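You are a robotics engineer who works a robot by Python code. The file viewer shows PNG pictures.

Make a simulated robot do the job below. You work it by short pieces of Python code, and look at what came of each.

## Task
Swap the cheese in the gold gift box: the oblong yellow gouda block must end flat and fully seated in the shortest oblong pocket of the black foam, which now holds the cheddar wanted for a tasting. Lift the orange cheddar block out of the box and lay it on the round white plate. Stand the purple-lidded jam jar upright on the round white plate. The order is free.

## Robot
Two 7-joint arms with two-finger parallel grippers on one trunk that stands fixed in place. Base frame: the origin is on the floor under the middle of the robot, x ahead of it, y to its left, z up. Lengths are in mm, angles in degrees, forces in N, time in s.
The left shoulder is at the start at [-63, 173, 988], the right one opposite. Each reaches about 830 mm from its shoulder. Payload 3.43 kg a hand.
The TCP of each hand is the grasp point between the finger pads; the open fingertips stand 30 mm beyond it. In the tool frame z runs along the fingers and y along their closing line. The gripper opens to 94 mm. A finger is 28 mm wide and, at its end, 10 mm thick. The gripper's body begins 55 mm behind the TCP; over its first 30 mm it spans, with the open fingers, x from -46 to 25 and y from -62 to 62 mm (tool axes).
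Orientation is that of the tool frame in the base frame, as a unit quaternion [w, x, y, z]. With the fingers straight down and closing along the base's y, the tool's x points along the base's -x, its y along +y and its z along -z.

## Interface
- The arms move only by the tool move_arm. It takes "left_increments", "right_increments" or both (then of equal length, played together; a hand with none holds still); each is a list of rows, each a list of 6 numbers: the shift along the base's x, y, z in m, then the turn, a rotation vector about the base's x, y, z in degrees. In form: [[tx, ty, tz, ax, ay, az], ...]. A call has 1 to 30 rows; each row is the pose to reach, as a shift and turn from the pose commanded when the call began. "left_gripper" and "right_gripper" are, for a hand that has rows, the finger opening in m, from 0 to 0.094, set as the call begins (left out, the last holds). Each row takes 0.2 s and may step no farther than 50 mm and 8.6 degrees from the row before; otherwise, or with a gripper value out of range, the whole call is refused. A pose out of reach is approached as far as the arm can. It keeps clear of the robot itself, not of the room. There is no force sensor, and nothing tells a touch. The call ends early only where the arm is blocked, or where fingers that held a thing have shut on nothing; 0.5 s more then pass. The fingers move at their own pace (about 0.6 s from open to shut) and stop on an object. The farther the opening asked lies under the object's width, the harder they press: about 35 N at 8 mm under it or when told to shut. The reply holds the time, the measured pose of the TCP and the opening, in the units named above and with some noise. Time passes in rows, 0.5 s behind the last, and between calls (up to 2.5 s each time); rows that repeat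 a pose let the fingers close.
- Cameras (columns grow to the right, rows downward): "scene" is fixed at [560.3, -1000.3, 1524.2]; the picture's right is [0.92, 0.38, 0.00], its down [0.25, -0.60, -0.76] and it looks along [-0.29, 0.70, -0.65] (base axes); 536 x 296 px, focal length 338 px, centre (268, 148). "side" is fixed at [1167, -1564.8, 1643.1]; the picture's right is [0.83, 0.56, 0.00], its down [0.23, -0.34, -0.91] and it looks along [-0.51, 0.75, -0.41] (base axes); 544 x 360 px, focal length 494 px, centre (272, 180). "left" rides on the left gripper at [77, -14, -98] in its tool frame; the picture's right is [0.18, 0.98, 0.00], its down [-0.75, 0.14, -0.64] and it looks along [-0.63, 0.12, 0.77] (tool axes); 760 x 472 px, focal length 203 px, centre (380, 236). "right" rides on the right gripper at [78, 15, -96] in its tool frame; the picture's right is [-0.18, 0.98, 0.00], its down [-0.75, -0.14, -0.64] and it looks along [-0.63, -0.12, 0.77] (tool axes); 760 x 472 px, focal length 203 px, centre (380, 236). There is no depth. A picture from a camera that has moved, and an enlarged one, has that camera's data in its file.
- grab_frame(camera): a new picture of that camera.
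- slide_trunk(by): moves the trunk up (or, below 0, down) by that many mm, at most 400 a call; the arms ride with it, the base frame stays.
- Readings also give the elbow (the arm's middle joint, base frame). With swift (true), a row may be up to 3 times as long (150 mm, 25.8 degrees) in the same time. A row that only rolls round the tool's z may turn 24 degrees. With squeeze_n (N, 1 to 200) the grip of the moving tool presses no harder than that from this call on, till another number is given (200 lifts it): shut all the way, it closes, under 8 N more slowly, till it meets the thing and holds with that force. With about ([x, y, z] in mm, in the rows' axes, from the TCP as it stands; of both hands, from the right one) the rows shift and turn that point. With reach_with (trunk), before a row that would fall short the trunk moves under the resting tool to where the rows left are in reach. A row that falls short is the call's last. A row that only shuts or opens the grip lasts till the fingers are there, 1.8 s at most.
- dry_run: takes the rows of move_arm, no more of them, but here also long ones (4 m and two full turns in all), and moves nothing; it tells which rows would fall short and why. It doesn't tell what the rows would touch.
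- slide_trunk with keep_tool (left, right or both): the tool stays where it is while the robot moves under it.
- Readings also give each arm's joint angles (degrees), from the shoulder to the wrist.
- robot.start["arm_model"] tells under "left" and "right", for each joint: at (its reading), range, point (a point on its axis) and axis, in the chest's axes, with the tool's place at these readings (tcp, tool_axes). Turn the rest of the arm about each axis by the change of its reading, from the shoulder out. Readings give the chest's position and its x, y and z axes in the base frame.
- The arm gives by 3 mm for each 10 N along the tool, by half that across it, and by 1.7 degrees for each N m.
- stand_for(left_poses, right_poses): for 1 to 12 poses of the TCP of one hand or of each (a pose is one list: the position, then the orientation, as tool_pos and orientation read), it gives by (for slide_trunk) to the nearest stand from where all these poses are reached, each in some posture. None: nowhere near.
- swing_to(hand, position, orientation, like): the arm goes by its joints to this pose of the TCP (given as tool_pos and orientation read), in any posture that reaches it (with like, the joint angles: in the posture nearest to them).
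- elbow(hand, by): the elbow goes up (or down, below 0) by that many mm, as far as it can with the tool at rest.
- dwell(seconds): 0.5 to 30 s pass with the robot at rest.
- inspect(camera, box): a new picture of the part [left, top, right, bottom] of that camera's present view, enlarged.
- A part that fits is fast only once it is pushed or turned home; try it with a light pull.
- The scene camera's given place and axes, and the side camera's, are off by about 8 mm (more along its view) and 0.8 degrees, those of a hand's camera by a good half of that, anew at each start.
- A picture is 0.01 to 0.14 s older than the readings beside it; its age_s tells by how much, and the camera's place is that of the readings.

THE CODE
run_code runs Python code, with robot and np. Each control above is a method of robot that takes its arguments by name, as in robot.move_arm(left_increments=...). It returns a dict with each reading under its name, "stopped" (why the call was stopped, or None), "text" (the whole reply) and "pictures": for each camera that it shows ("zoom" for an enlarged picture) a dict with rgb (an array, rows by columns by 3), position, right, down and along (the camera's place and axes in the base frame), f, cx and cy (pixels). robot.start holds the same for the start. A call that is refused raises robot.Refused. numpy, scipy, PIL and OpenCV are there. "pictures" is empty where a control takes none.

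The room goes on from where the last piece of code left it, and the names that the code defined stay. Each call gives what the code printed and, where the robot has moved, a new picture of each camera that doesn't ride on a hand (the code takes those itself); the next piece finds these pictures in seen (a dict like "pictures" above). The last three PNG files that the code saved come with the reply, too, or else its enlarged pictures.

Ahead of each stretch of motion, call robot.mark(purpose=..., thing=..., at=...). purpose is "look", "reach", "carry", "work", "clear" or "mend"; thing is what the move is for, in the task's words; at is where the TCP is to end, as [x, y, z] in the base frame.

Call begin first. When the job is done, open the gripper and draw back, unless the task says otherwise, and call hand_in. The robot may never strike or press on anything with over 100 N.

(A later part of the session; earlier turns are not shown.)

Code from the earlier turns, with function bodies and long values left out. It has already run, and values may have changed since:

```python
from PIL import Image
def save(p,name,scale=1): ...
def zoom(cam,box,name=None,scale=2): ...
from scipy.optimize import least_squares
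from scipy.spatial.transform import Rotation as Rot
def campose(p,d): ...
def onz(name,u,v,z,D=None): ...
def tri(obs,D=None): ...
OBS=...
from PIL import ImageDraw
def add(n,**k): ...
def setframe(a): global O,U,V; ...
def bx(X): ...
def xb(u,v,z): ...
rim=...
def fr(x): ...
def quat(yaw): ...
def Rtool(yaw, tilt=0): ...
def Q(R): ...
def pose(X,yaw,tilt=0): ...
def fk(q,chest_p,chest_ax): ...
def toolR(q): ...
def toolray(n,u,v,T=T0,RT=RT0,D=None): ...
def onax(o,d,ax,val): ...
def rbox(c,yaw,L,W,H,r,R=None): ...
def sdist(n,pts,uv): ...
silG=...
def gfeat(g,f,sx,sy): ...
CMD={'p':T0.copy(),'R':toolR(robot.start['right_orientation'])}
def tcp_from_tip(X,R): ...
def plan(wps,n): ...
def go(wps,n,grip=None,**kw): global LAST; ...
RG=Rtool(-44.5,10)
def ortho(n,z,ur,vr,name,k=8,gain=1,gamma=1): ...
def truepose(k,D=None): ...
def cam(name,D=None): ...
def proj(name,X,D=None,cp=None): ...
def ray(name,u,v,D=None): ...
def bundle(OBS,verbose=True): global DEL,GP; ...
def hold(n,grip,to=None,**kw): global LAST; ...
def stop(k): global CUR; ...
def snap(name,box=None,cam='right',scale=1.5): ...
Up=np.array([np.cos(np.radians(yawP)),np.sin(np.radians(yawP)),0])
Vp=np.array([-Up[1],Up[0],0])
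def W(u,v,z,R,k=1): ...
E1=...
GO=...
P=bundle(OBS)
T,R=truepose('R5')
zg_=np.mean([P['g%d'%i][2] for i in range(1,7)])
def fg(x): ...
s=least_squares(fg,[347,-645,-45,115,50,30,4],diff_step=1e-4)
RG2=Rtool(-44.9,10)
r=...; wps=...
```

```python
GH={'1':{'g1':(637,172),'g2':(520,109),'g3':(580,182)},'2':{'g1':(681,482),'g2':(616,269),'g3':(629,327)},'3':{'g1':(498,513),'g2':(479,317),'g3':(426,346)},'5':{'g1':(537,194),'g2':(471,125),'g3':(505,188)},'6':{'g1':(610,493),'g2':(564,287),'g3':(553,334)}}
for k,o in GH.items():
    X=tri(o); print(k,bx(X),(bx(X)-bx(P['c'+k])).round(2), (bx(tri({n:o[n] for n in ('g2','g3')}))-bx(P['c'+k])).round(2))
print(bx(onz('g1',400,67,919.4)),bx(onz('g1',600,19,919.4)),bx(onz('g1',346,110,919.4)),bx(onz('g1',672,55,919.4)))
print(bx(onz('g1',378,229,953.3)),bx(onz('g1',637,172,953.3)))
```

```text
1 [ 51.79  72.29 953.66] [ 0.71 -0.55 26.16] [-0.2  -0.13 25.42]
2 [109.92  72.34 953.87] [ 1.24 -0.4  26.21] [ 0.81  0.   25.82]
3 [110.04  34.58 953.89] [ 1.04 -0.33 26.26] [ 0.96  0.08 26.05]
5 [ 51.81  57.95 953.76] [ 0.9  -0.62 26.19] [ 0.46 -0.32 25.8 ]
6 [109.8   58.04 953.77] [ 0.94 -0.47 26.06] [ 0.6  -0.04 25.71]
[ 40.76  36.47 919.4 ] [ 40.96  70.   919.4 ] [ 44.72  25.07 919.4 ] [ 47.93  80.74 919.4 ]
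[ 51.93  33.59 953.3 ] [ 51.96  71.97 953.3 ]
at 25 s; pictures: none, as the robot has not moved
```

```python
wps=[W(101.3,54.1,942,RG),W(101.3,54.1,921.8,RG)]
robot.mark(purpose='carry',thing='yellow gouda block',at=[float(a) for a in wps[-1][0]])
r=go(wps,8); stop('R8')
snap('h1',[235,70,505,270]); snap('h2',[245,192,310,250],'scene',2); snap('h3',[228,210,276,246],'side',2)
```

```text
max step 5.0 0.0
stopped None | t 27.1 pos [401.4, -555.8, 953.4] err [0.1 0.3 2.1] rot err [-0.06 -0.14  0.03] gap 50.6 q [34.1, 30.0, 3.7, 51.5, -16.4, 70.4, 12.5] chest [-92.7, 0.1, 992.3]
at 27 s; pictures: scene, side, h1.png, h2.png, h3.png
```

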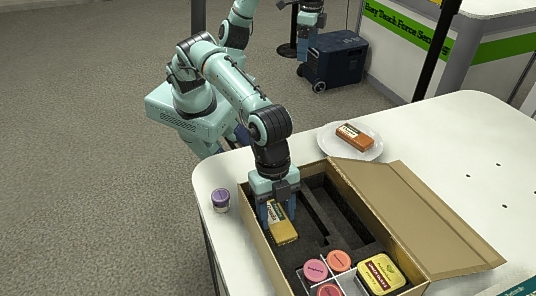

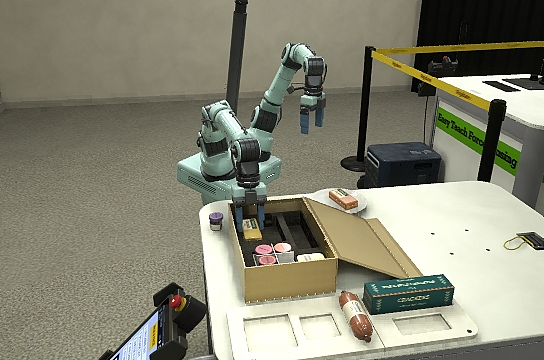

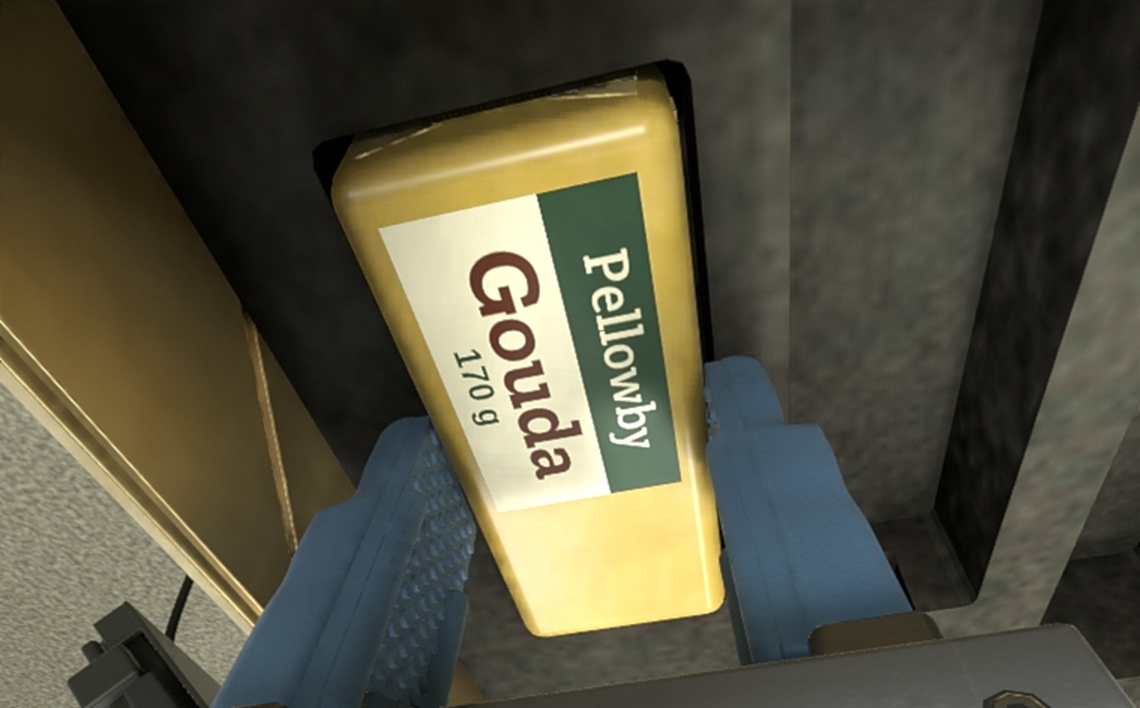

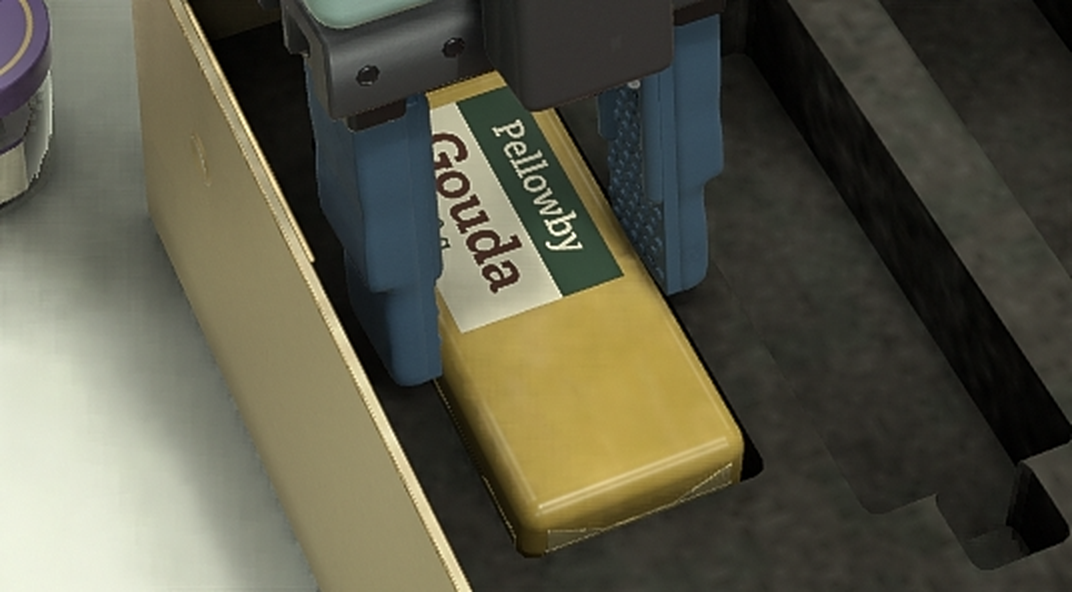

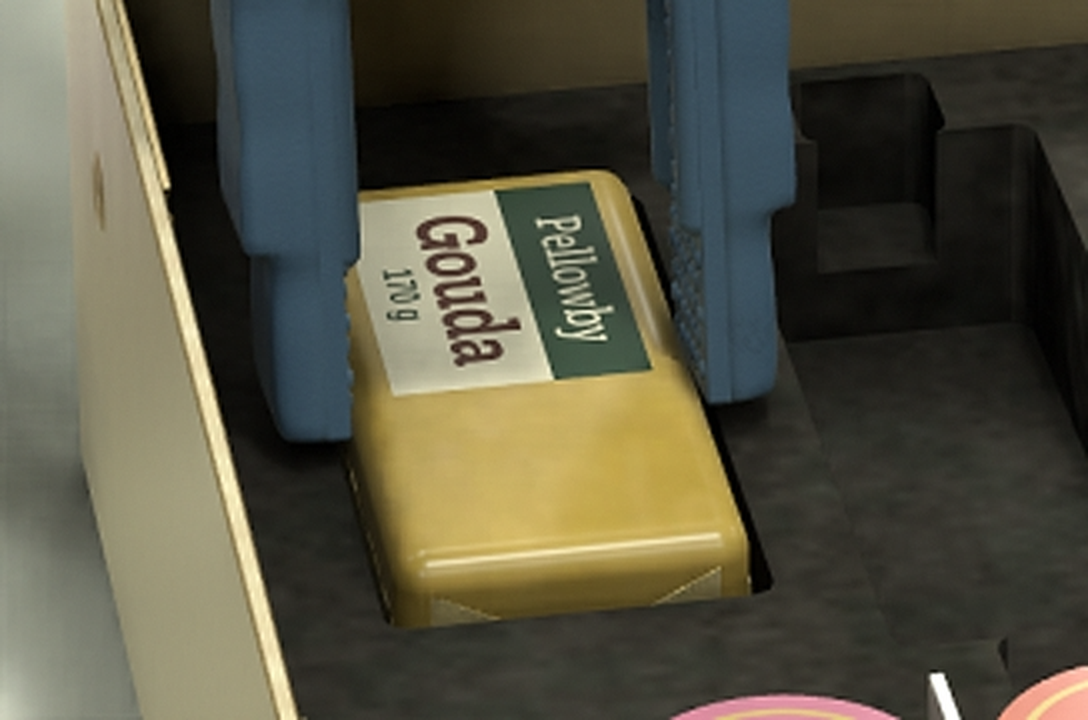

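```python
print('jar dia',np.linalg.norm(onz('zr',464,398,905)-onz('zr',591,396,905)),P['jar'])
J=P['jar']*[1,1,0]; RJ=Rtool(5,0)
robot.mark(purpose='clear',thing='yellow gouda block',at=[float(a) for a in W(101.3,54.1,924,RG)[0]])
r=hold(2,59,to=W(101.3,54.1,924,RG)[0])
if r['right_finger_gap']>55:
    w1=[W(98,54.1,955,RG),W(88,53,985,RG)]
    robot.mark(purpose='clear',thing='yellow gouda block',at=[float(a) for a in w1[-1][0]])
    r=go(w1,5)
    wps=[W(20,0,992,Rtool(-17,4)),(J+[0,0,965+30],Rtool(3,0.5)),(J+[0,0,925+30],RJ),(J+[0,0,887+30],RJ,1.5)]
    robot.mark(purpose='reach',thing='purple-lidded jam jar',at=[float(a) for a in wps[-1][0]])
    rows=np.array(plan(wps,16))
    # least height of the fingertips while over the box
    worst=1e9
    for row in rows:
        R=(Rot.from_rotvec(row[3:],degrees=True)*CMD['R']).as_matrix(); T=CMD['p']+row[:3]*1000
        for x in (-14,14):
            for y in (-49,-34,34,49):
                b=bx(T+R@[x,y,30])
                if b[0]>-6 and b[1]>-6: worst=min(worst,b[2])
    print('least tip height over box',worst)
    if worst>972:
        r=go(wps,16,grip=68); stop('R9')
snap('i1',[235,70,505,270]); snap('i2',[185,160,310,255],'scene',2); snap('i3',[305,112,395,168],'scene',2)
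```

```text
jar dia 45.92271550525052 [ 247.51 -531.01  907.45]
stopped None t 27.7 err [-0.7  0.5 -0.4] gap 59.6
max step 19.2 0.0
stopped None | t 29.2 pos [389.0, -547.7, 1014.5] err [-2.1 -0.1 -0. ] rot err [-0.22 -0.2   0.13] gap 59.6 q [32.2, 26.2, 3.5, 47.0, -16.4, 78.8, 11.9] chest [-92.7, -0.0, 992.3]
max step 29.8 8.9
least tip height over box 983.1944998755175
max step 29.8 8.9
Traceback (most recent call last):
  File "code31", line 23, in <module>
    r=go(wps,16,grip=68); stop('R9')
  File "code14", line 27, in go
    r=robot.move_arm(right_increments=rows,**kw); LAST=r
Refused: row 8 steps farther than a row can; nothing moved
at 29 s; pictures: scene, side
```

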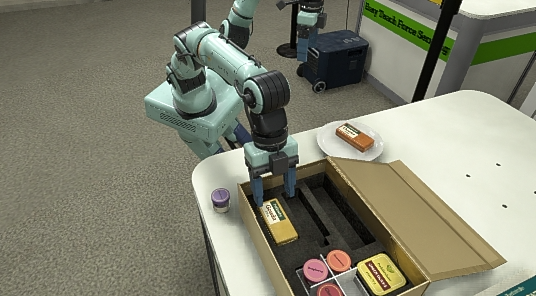

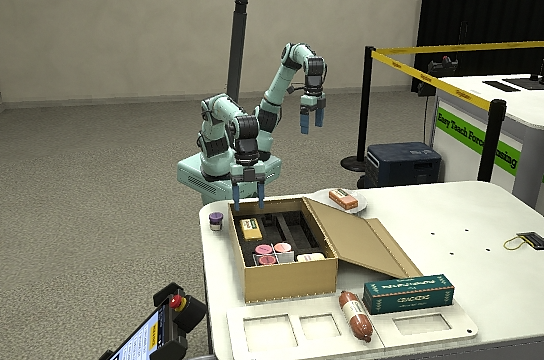

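```python
robot.mark(purpose='reach',thing='purple-lidded jam jar',at=[float(a) for a in wps[-1][0]])
r=go(wps,18,grip=68); stop('R9')
snap('i1',[235,70,505,270]); snap('i2',[185,160,310,255],'scene',2); snap('i3',[305,112,395,168],'scene',2)
```

```text
max step 26.5 7.9
stopped None | t 33.1 pos [247.2, -529.2, 916.7] err [-0.3  1.8 -0.3] rot err [0.   0.   0.16] gap 67.3 q [48.2, 11.1, 5.2, 89.1, -10.6, 59.8, -46.2] chest [-92.7, -0.0, 992.3]
at 33 s; pictures: scene, side, i1.png, i2.png, i3.png
```

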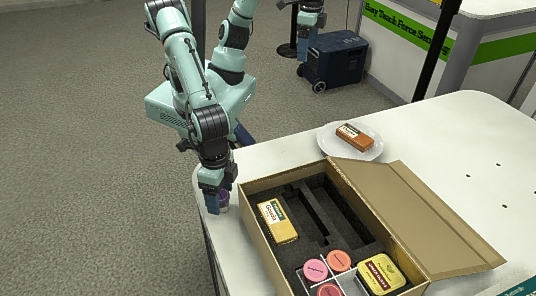

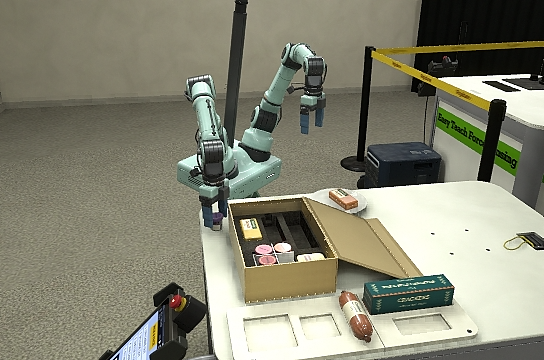

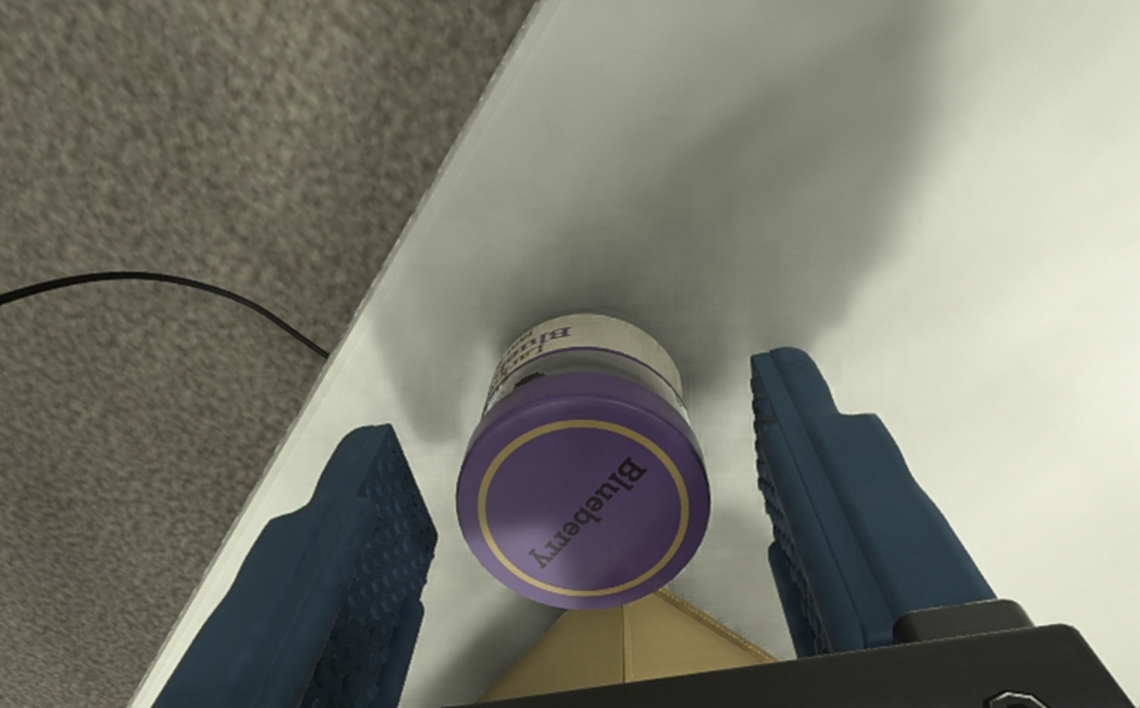

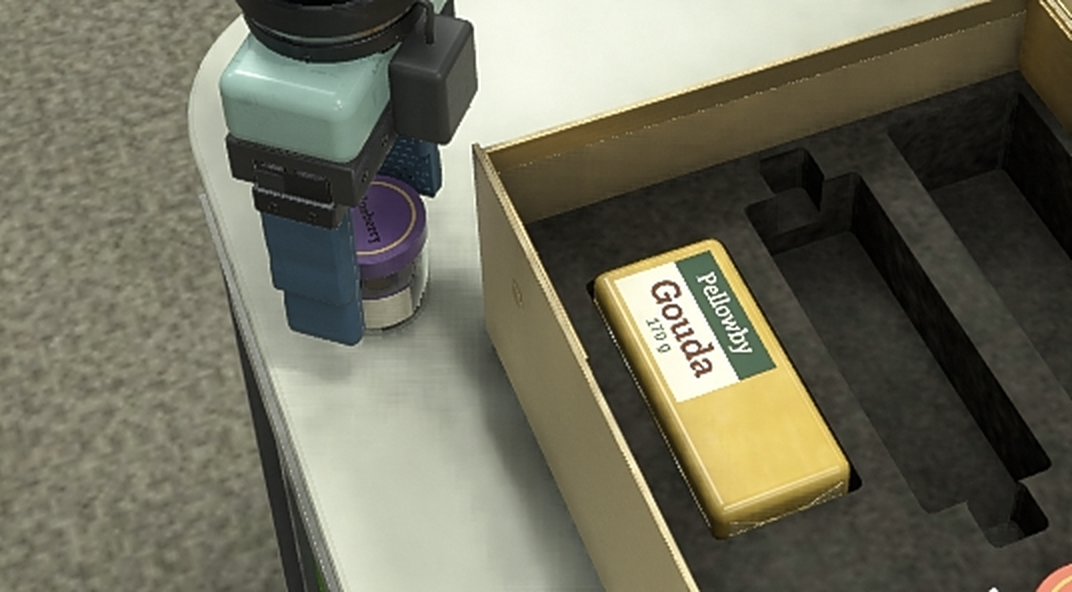

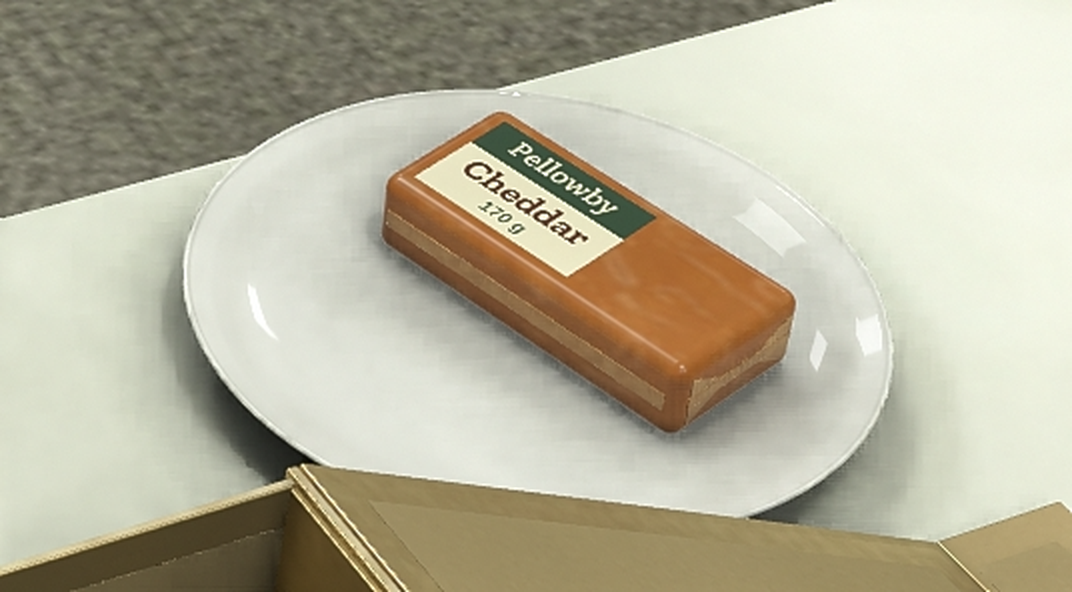

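```python
ring=[(481,505),(583,423),(685,505),(585,594),(510,450),(660,450),(655,570),(512,570)]
X=np.array([onz('i1',u,v,907.4) for u,v in ring]); s=least_squares(lambda x:np.linalg.norm(X[:,:2]-x[:2],axis=1)-x[2],[247,-531,18]); T,R=truepose('R9'); print('jar',s.x,'in tool',R.T@(np.r_[s.x[:2],907.4]-T))
snap('j1',[315,180,372,216],'side',2); snap('j2',[225,170,360,280],'left',1.5)
rim['d0']=[(322,2),(275,65),(258,150),(272,235),(320,315),(400,372),(625,8),(685,70),(722,150),(727,230),(700,300)]
s=least_squares(fr,[450,-170,870,100]); print('plate',s.x,np.round(s.fun,1)); PL=s.x
```

```text
jar [ 248.17 -528.37   18.17] in tool [-1.04  0.74  9.3 ]
plate [ 488.74 -168.51  879.49   99.84] [-0.5 -0.4  1.5  1.2 -1.4 -1.2 -1.2 -0.9 -0.3 -0.3  0.2 -0.  -1.7 -0.7
  0.3  0.7  0.1  0.7 -1.  -0.7  0.3  0.9  1.8 -0.1 -0.6 -0.6 -0.5 -0.5
 -0.1 -1.9 -0.   1.1  0.4 -0.9  0.4  0.9  0.2 -0.9 -0.5  1.7  1.5  1.4
  1.2  1.   0.8 -1.2]
at 33 s; pictures: j1.png, j2.png
```

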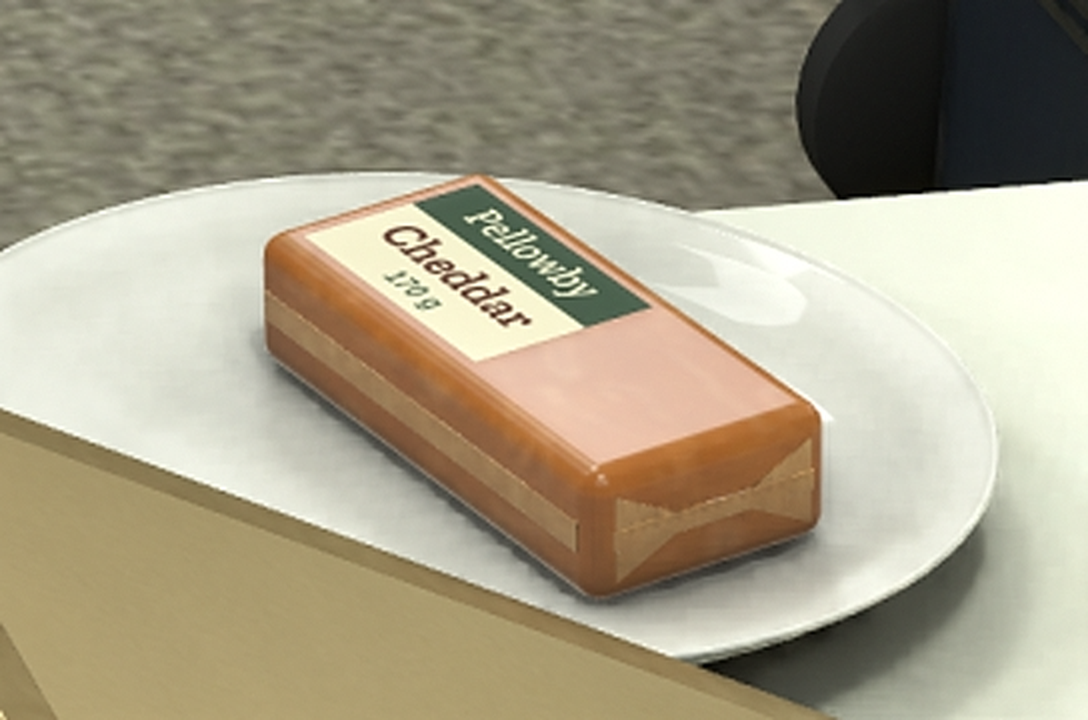

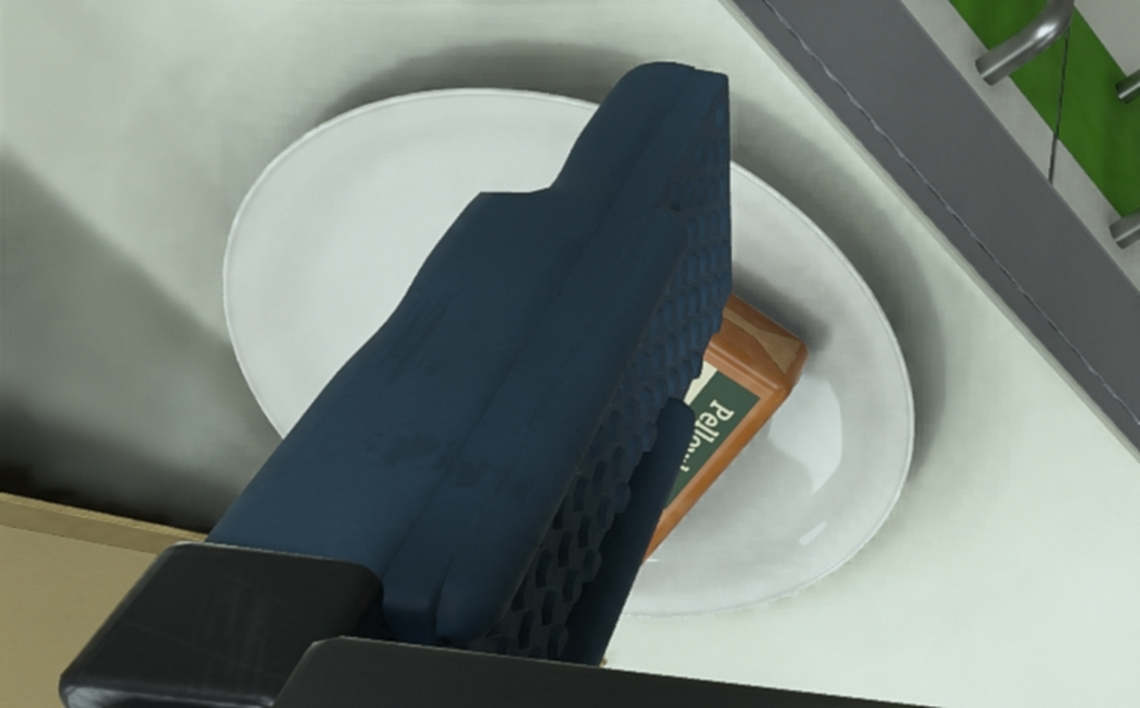

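```python
PC=np.array([PL[0],PL[1],0])
CH={'1':{'i3':(503,122),'j1':(474,184),'j2':(760,397)},'2':{'i3':(657,216),'j1':(651,306)},'3':{'i3':(568,277),'j1':(476,362)},'4':{'i3':(416,176),'j1':(306,236)},'5':{'i3':(471,142),'j1':(412,204),'j2':(718,371)},'6':{'i3':(624,238),'j1':(585,328)}}
for k,o in CH.items():
    X=tri(o); print(k,(X-PC)@Up,(X-PC)@Vp,X[2],[(proj(n,X)-o[n]).round(1) for n in o])
```

```text
1 -48.8112217697239 37.1013709692441 896.2361818943477 [array([1.7, 0. ]), array([ 0.7, -1.8]), array([-0.7, -2.3])]
2 7.592222500585288 38.934717808980665 895.3318337205673 [array([-0.5,  0.6]), array([ 0.8, -0.9])]
3 8.704018566236533 0.9302717830895602 892.434719850676 [array([-0.2,  0.3]), array([ 0.4, -0.4])]
4 -49.807647119520915 1.3431209067693515 892.0984202519737 [array([-0.2,  0.3]), array([ 0.4, -0.4])]
5 -48.5155583058426 23.45922920799546 895.1459037338994 [array([2. , 0.3]), array([ 0.8, -2.5]), array([-0.8, -2.7])]
6 7.760186271185273 24.857365948277845 894.0381687434302 [array([-0.8,  1.1]), array([ 1.4, -1.6])]
at 33 s; pictures: none, as the robot has not moved
```

```python
JP=PC-35*Vp; RJP=Rtool(60,0)
wps=[(J+[-4,2,915+30],RJ,1.5),W(-68,10,945,Rtool(13,0)),W(-98,200,955,Rtool(40,0)),(JP+[0,0,928+30],RJP),(JP+[0,0,892+30],RJP,2.0)]
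rows=np.array(plan(wps,21)); worst=1e9
for row in rows:
    R=(Rot.from_rotvec(row[3:],degrees=True)*CMD['R']).as_matrix(); T=CMD['p']+row[:3]*1000
    for x,y in [(-16,-38),(-16,38),(16,38),(16,-38),(-23,0),(-16,-16),(-16,16)]:
        b=bx(T+R@[x,y,30]); worst=min(worst,np.hypot(min(b[0],0),min(b[1],0)))
txt=robot.dry_run(right_increments=rows.tolist())['text']; print('least gap to box',worst,txt)
if worst>12 and 'every row' in txt:
    robot.mark(purpose='reach',thing='purple-lidded jam jar',at=[float(a) for a in CMD['p']])
    r=hold(4,0,squeeze_n=20)
    if 40<r['right_finger_gap']<48:
        robot.mark(purpose='carry',thing='purple-lidded jam jar',at=[float(a) for a in wps[-1][0]])
        r=go(wps,21); stop('R10')
snap('k1',[235,70,505,270]); snap('k2',[305,100,395,168],'scene',2); snap('k3',[300,168,375,220],'side',2)
```

```text
max step 49.3 6.2
least gap to box 24.73519841857447 every row is in reach
stopped None t 35.0 err [-0.4  1.9 -0.5] gap 44.2
max step 49.3 6.2
stopped None | t 39.6 pos [472.4, -199.1, 923.7] err [ 1.2 -0.3  1.7] rot err [ 0.31 -0.08  0.1 ] gap 44.2 q [10.7, 36.7, 28.7, 68.2, -38.9, 76.7, -40.7] chest [-93.0, 0.1, 991.9]
at 40 s; pictures: scene, side, k1.png, k2.png, k3.png
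```

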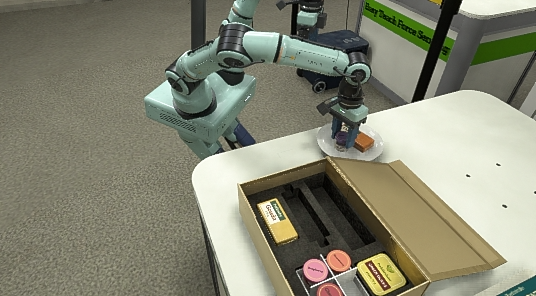

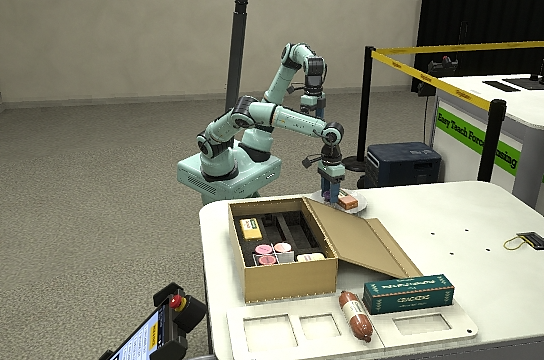

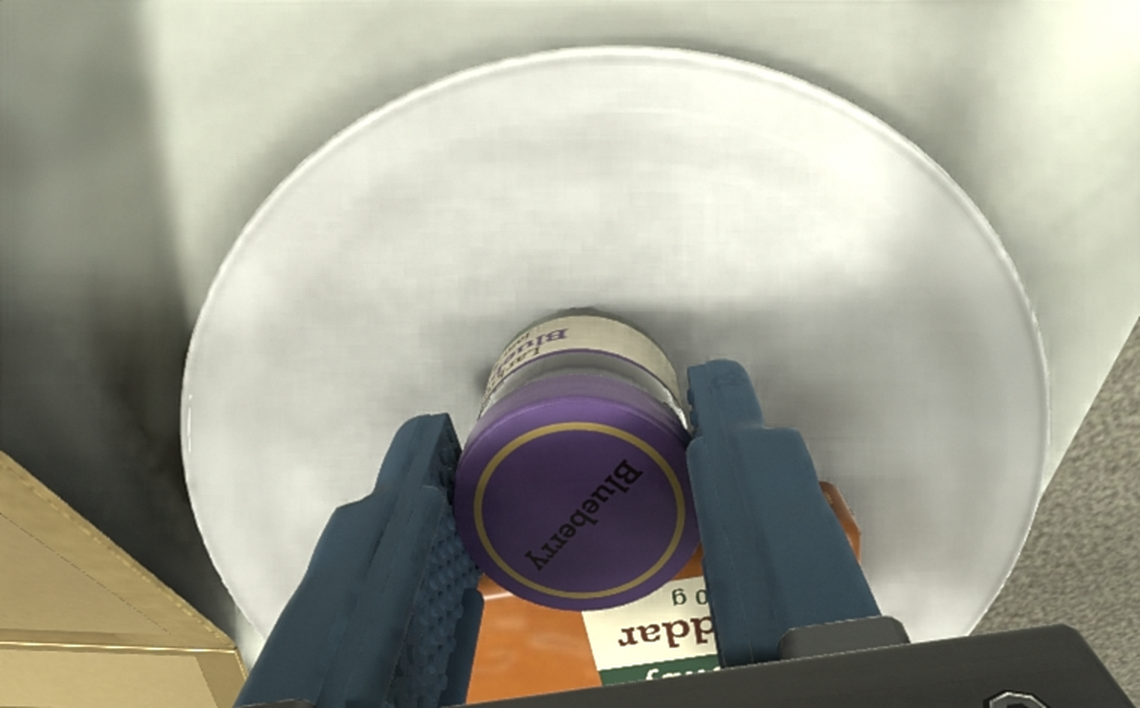

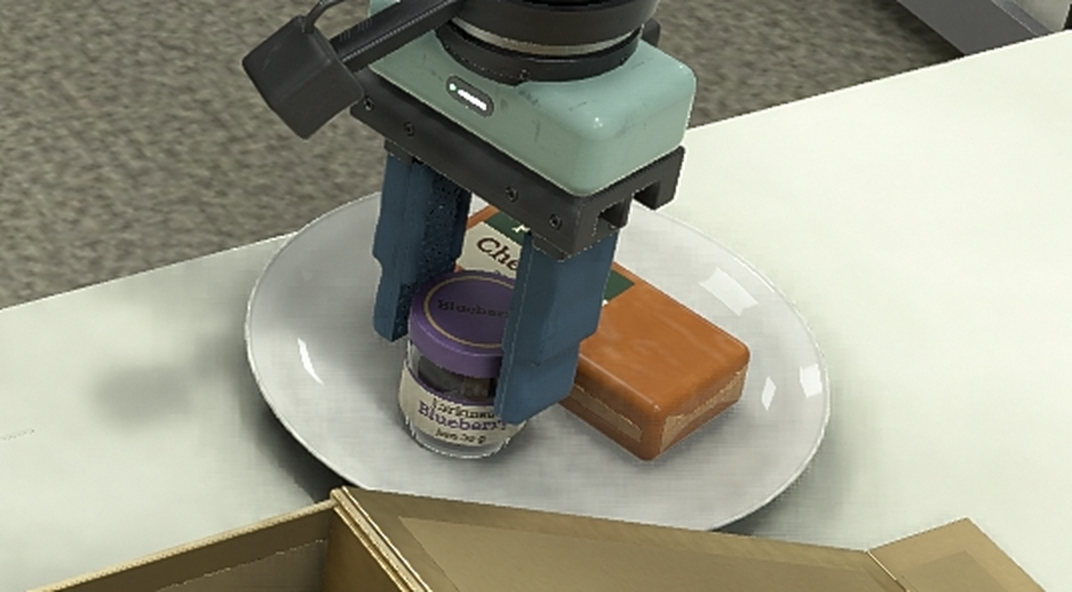

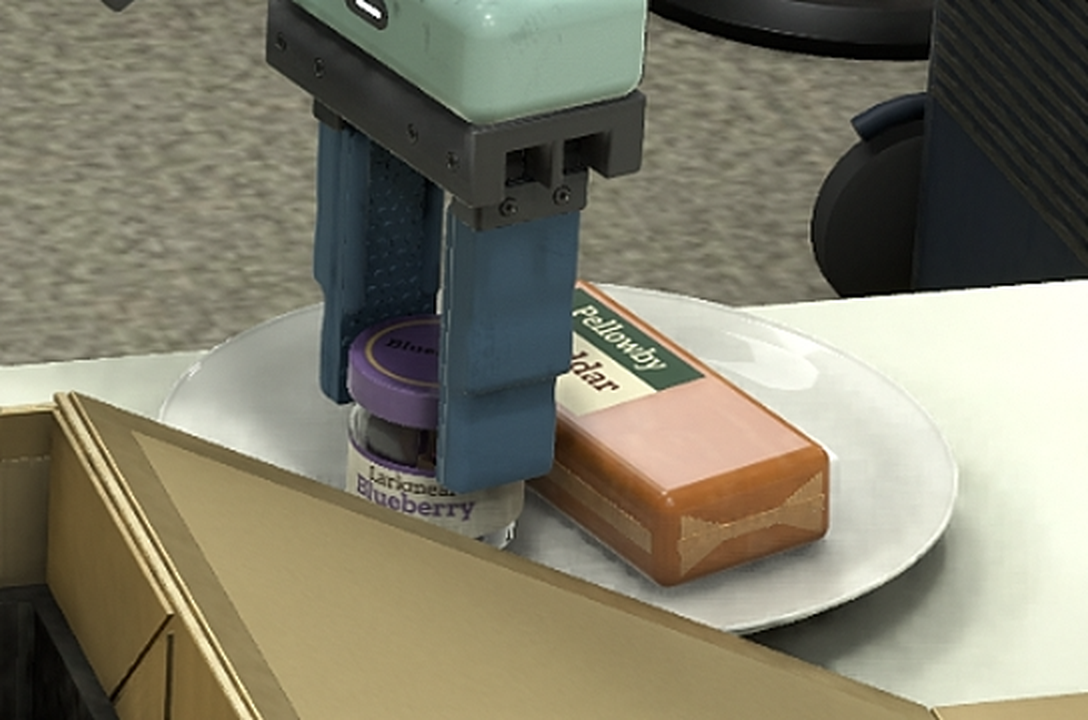

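```python
end=np.array([400,-240,1075.])
robot.mark(purpose='clear',thing='purple-lidded jam jar',at=end.tolist())
r=hold(2,72,to=CMD['p']+[0,0,1.5])
if r['right_finger_gap']>55:
    r=go([(CMD['p']+[0,0,50],RJP,1.2),(end,RJP)],9)
snap('m1',[305,105,395,168],'scene',2); snap('m2',[245,192,310,250],'scene',2); snap('m3',[228,210,276,246],'side',2)
```

```text
stopped None t 40.2 err [-0.3  0.2 -0.5] gap 72.1
max step 32.4 0.0
stopped None | t 42.3 pos [400.0, -239.6, 1074.0] err [ 0.   0.4 -1. ] rot err [-0.14 -0.21  0.  ] gap 72.1 q [13.0, 17.4, 30.2, 69.6, -30.5, 91.2, -47.6] chest [-92.9, -0.0, 991.9]
at 42 s; pictures: scene, side, m1.png, m2.png, m3.png
```

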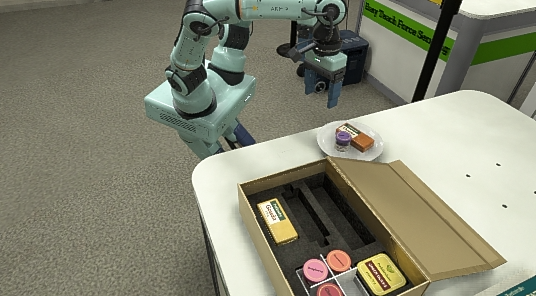

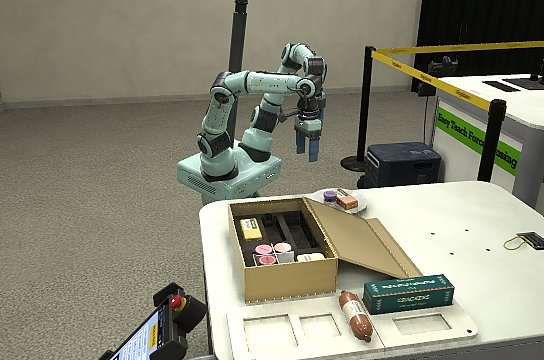

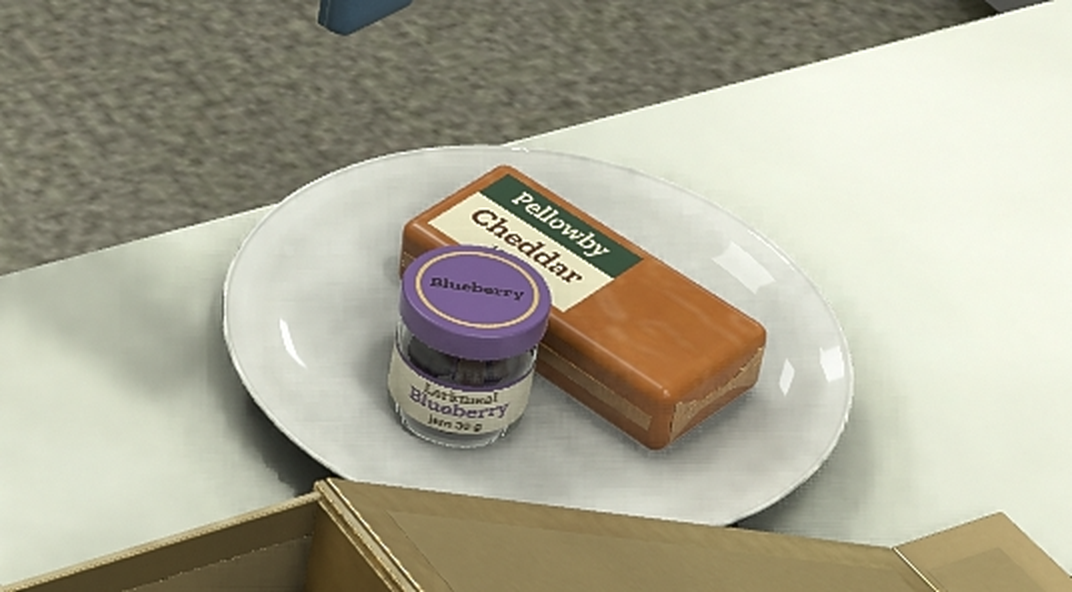

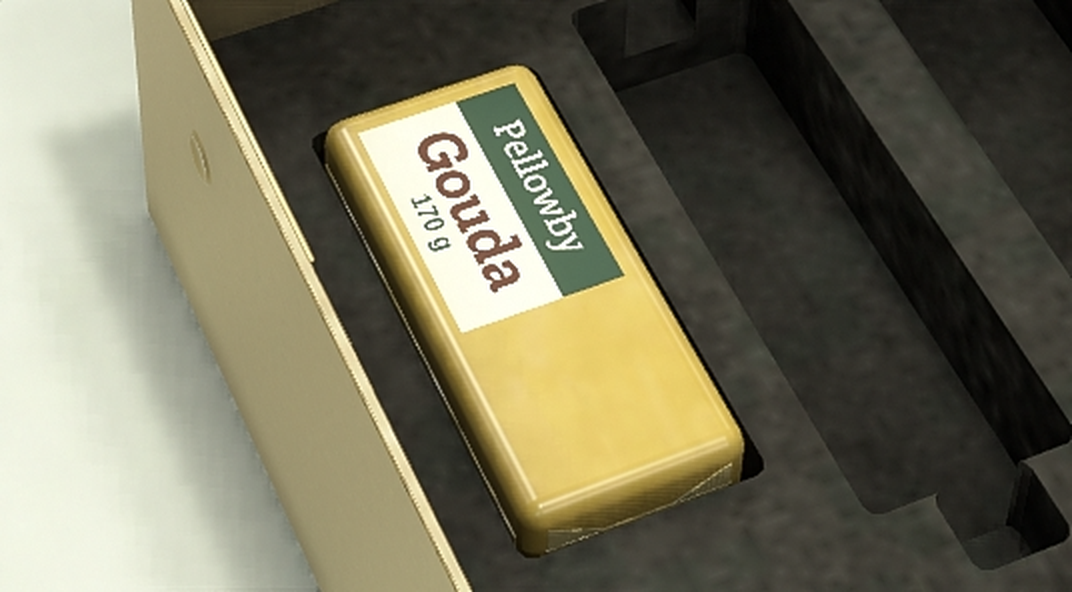

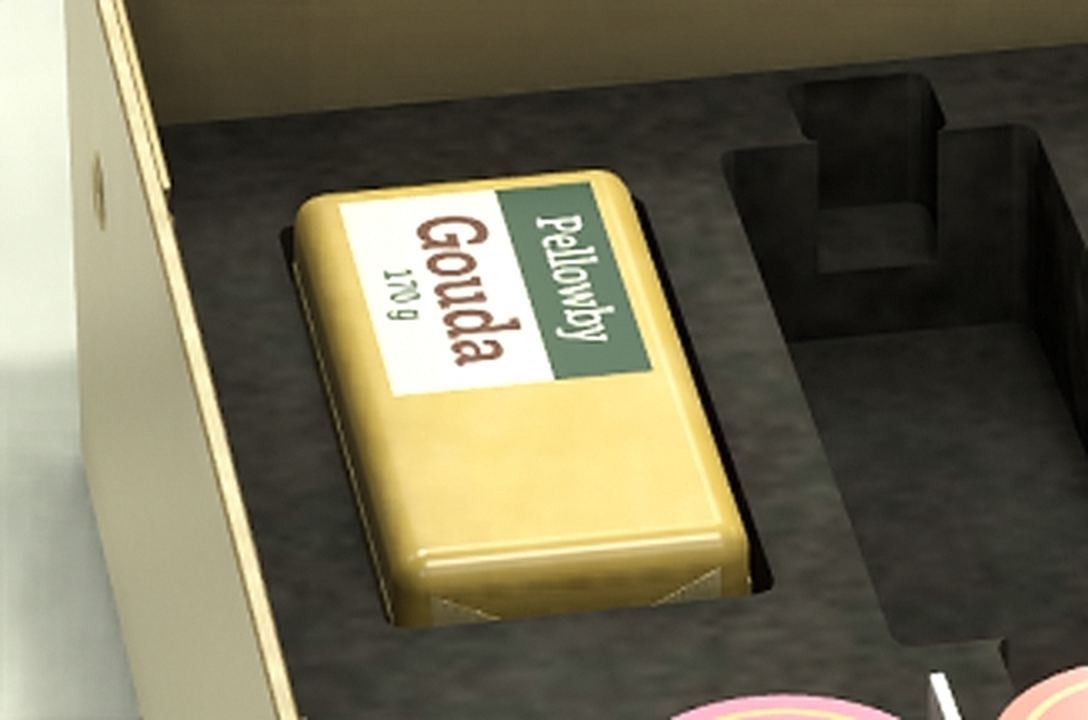

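```python
for k,o in {'1':{'m2':(515,84),'m3':(589,182)},'2':{'m2':(623,274),'m3':(652,370)},'3':{'m2':(462,333),'m3':(393,396)},'4':{'m2':(357,133),'m3':(339,203)}}.items(): print(k,(bx(tri(o))-bx(tri({'zf':OBS['c'+k]['zf'],'zg':OBS['c'+k]['zg']}))).round(2))
snap('n1',[315,180,372,216],'side',2); snap('n2',[322,118,380,160],'scene',2)
for n in ('n1','n2'):
    I=Image.open(n+'.png'); d=ImageDraw.Draw(I); c=onz('m1',477,289,913.5)
    for z,rr in ((913.5,22.5),(903,22.5),(866,21)):
        for t in np.arange(0,6.28,0.2):
            u,v=proj(n,[c[0]+rr*np.cos(t),c[1]+rr*np.sin(t),z]); d.ellipse([u-1.5,v-1.5,u+1.5,v+1.5],fill='red')
    I.save(n+'.png')
print(c,JP)
```

```text
1 [-0.42 -0.35  0.01]
2 [ 0.1  -0.5   0.42]
3 [-0.37 -0.34  0.01]
4 [-0.51 -0.25 -0.09]
[ 471.63 -198.38  913.5 ] [ 471.24 -198.83    0.  ]
at 42 s; pictures: n1.png, n2.png
```

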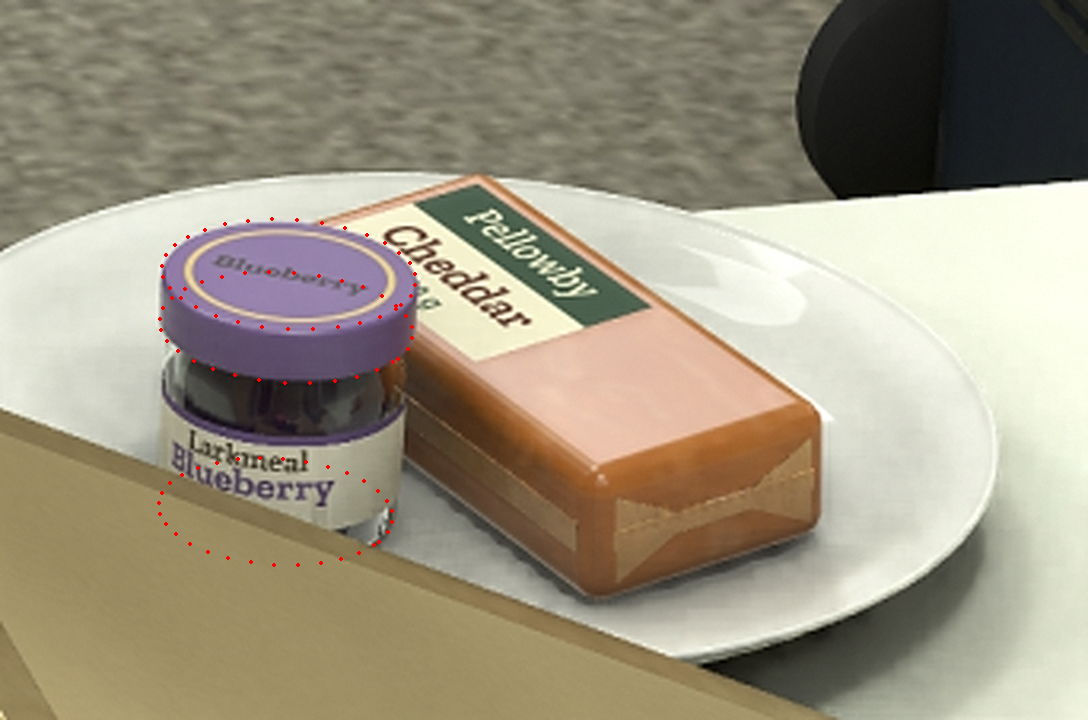

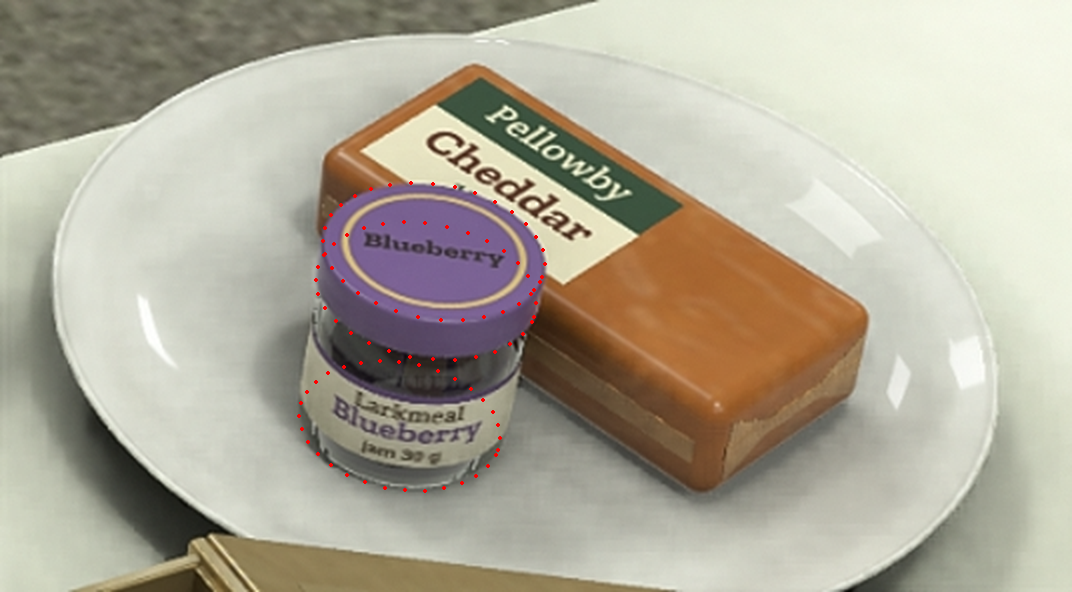

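Request:
hand_in()

```text
Handed in.
```

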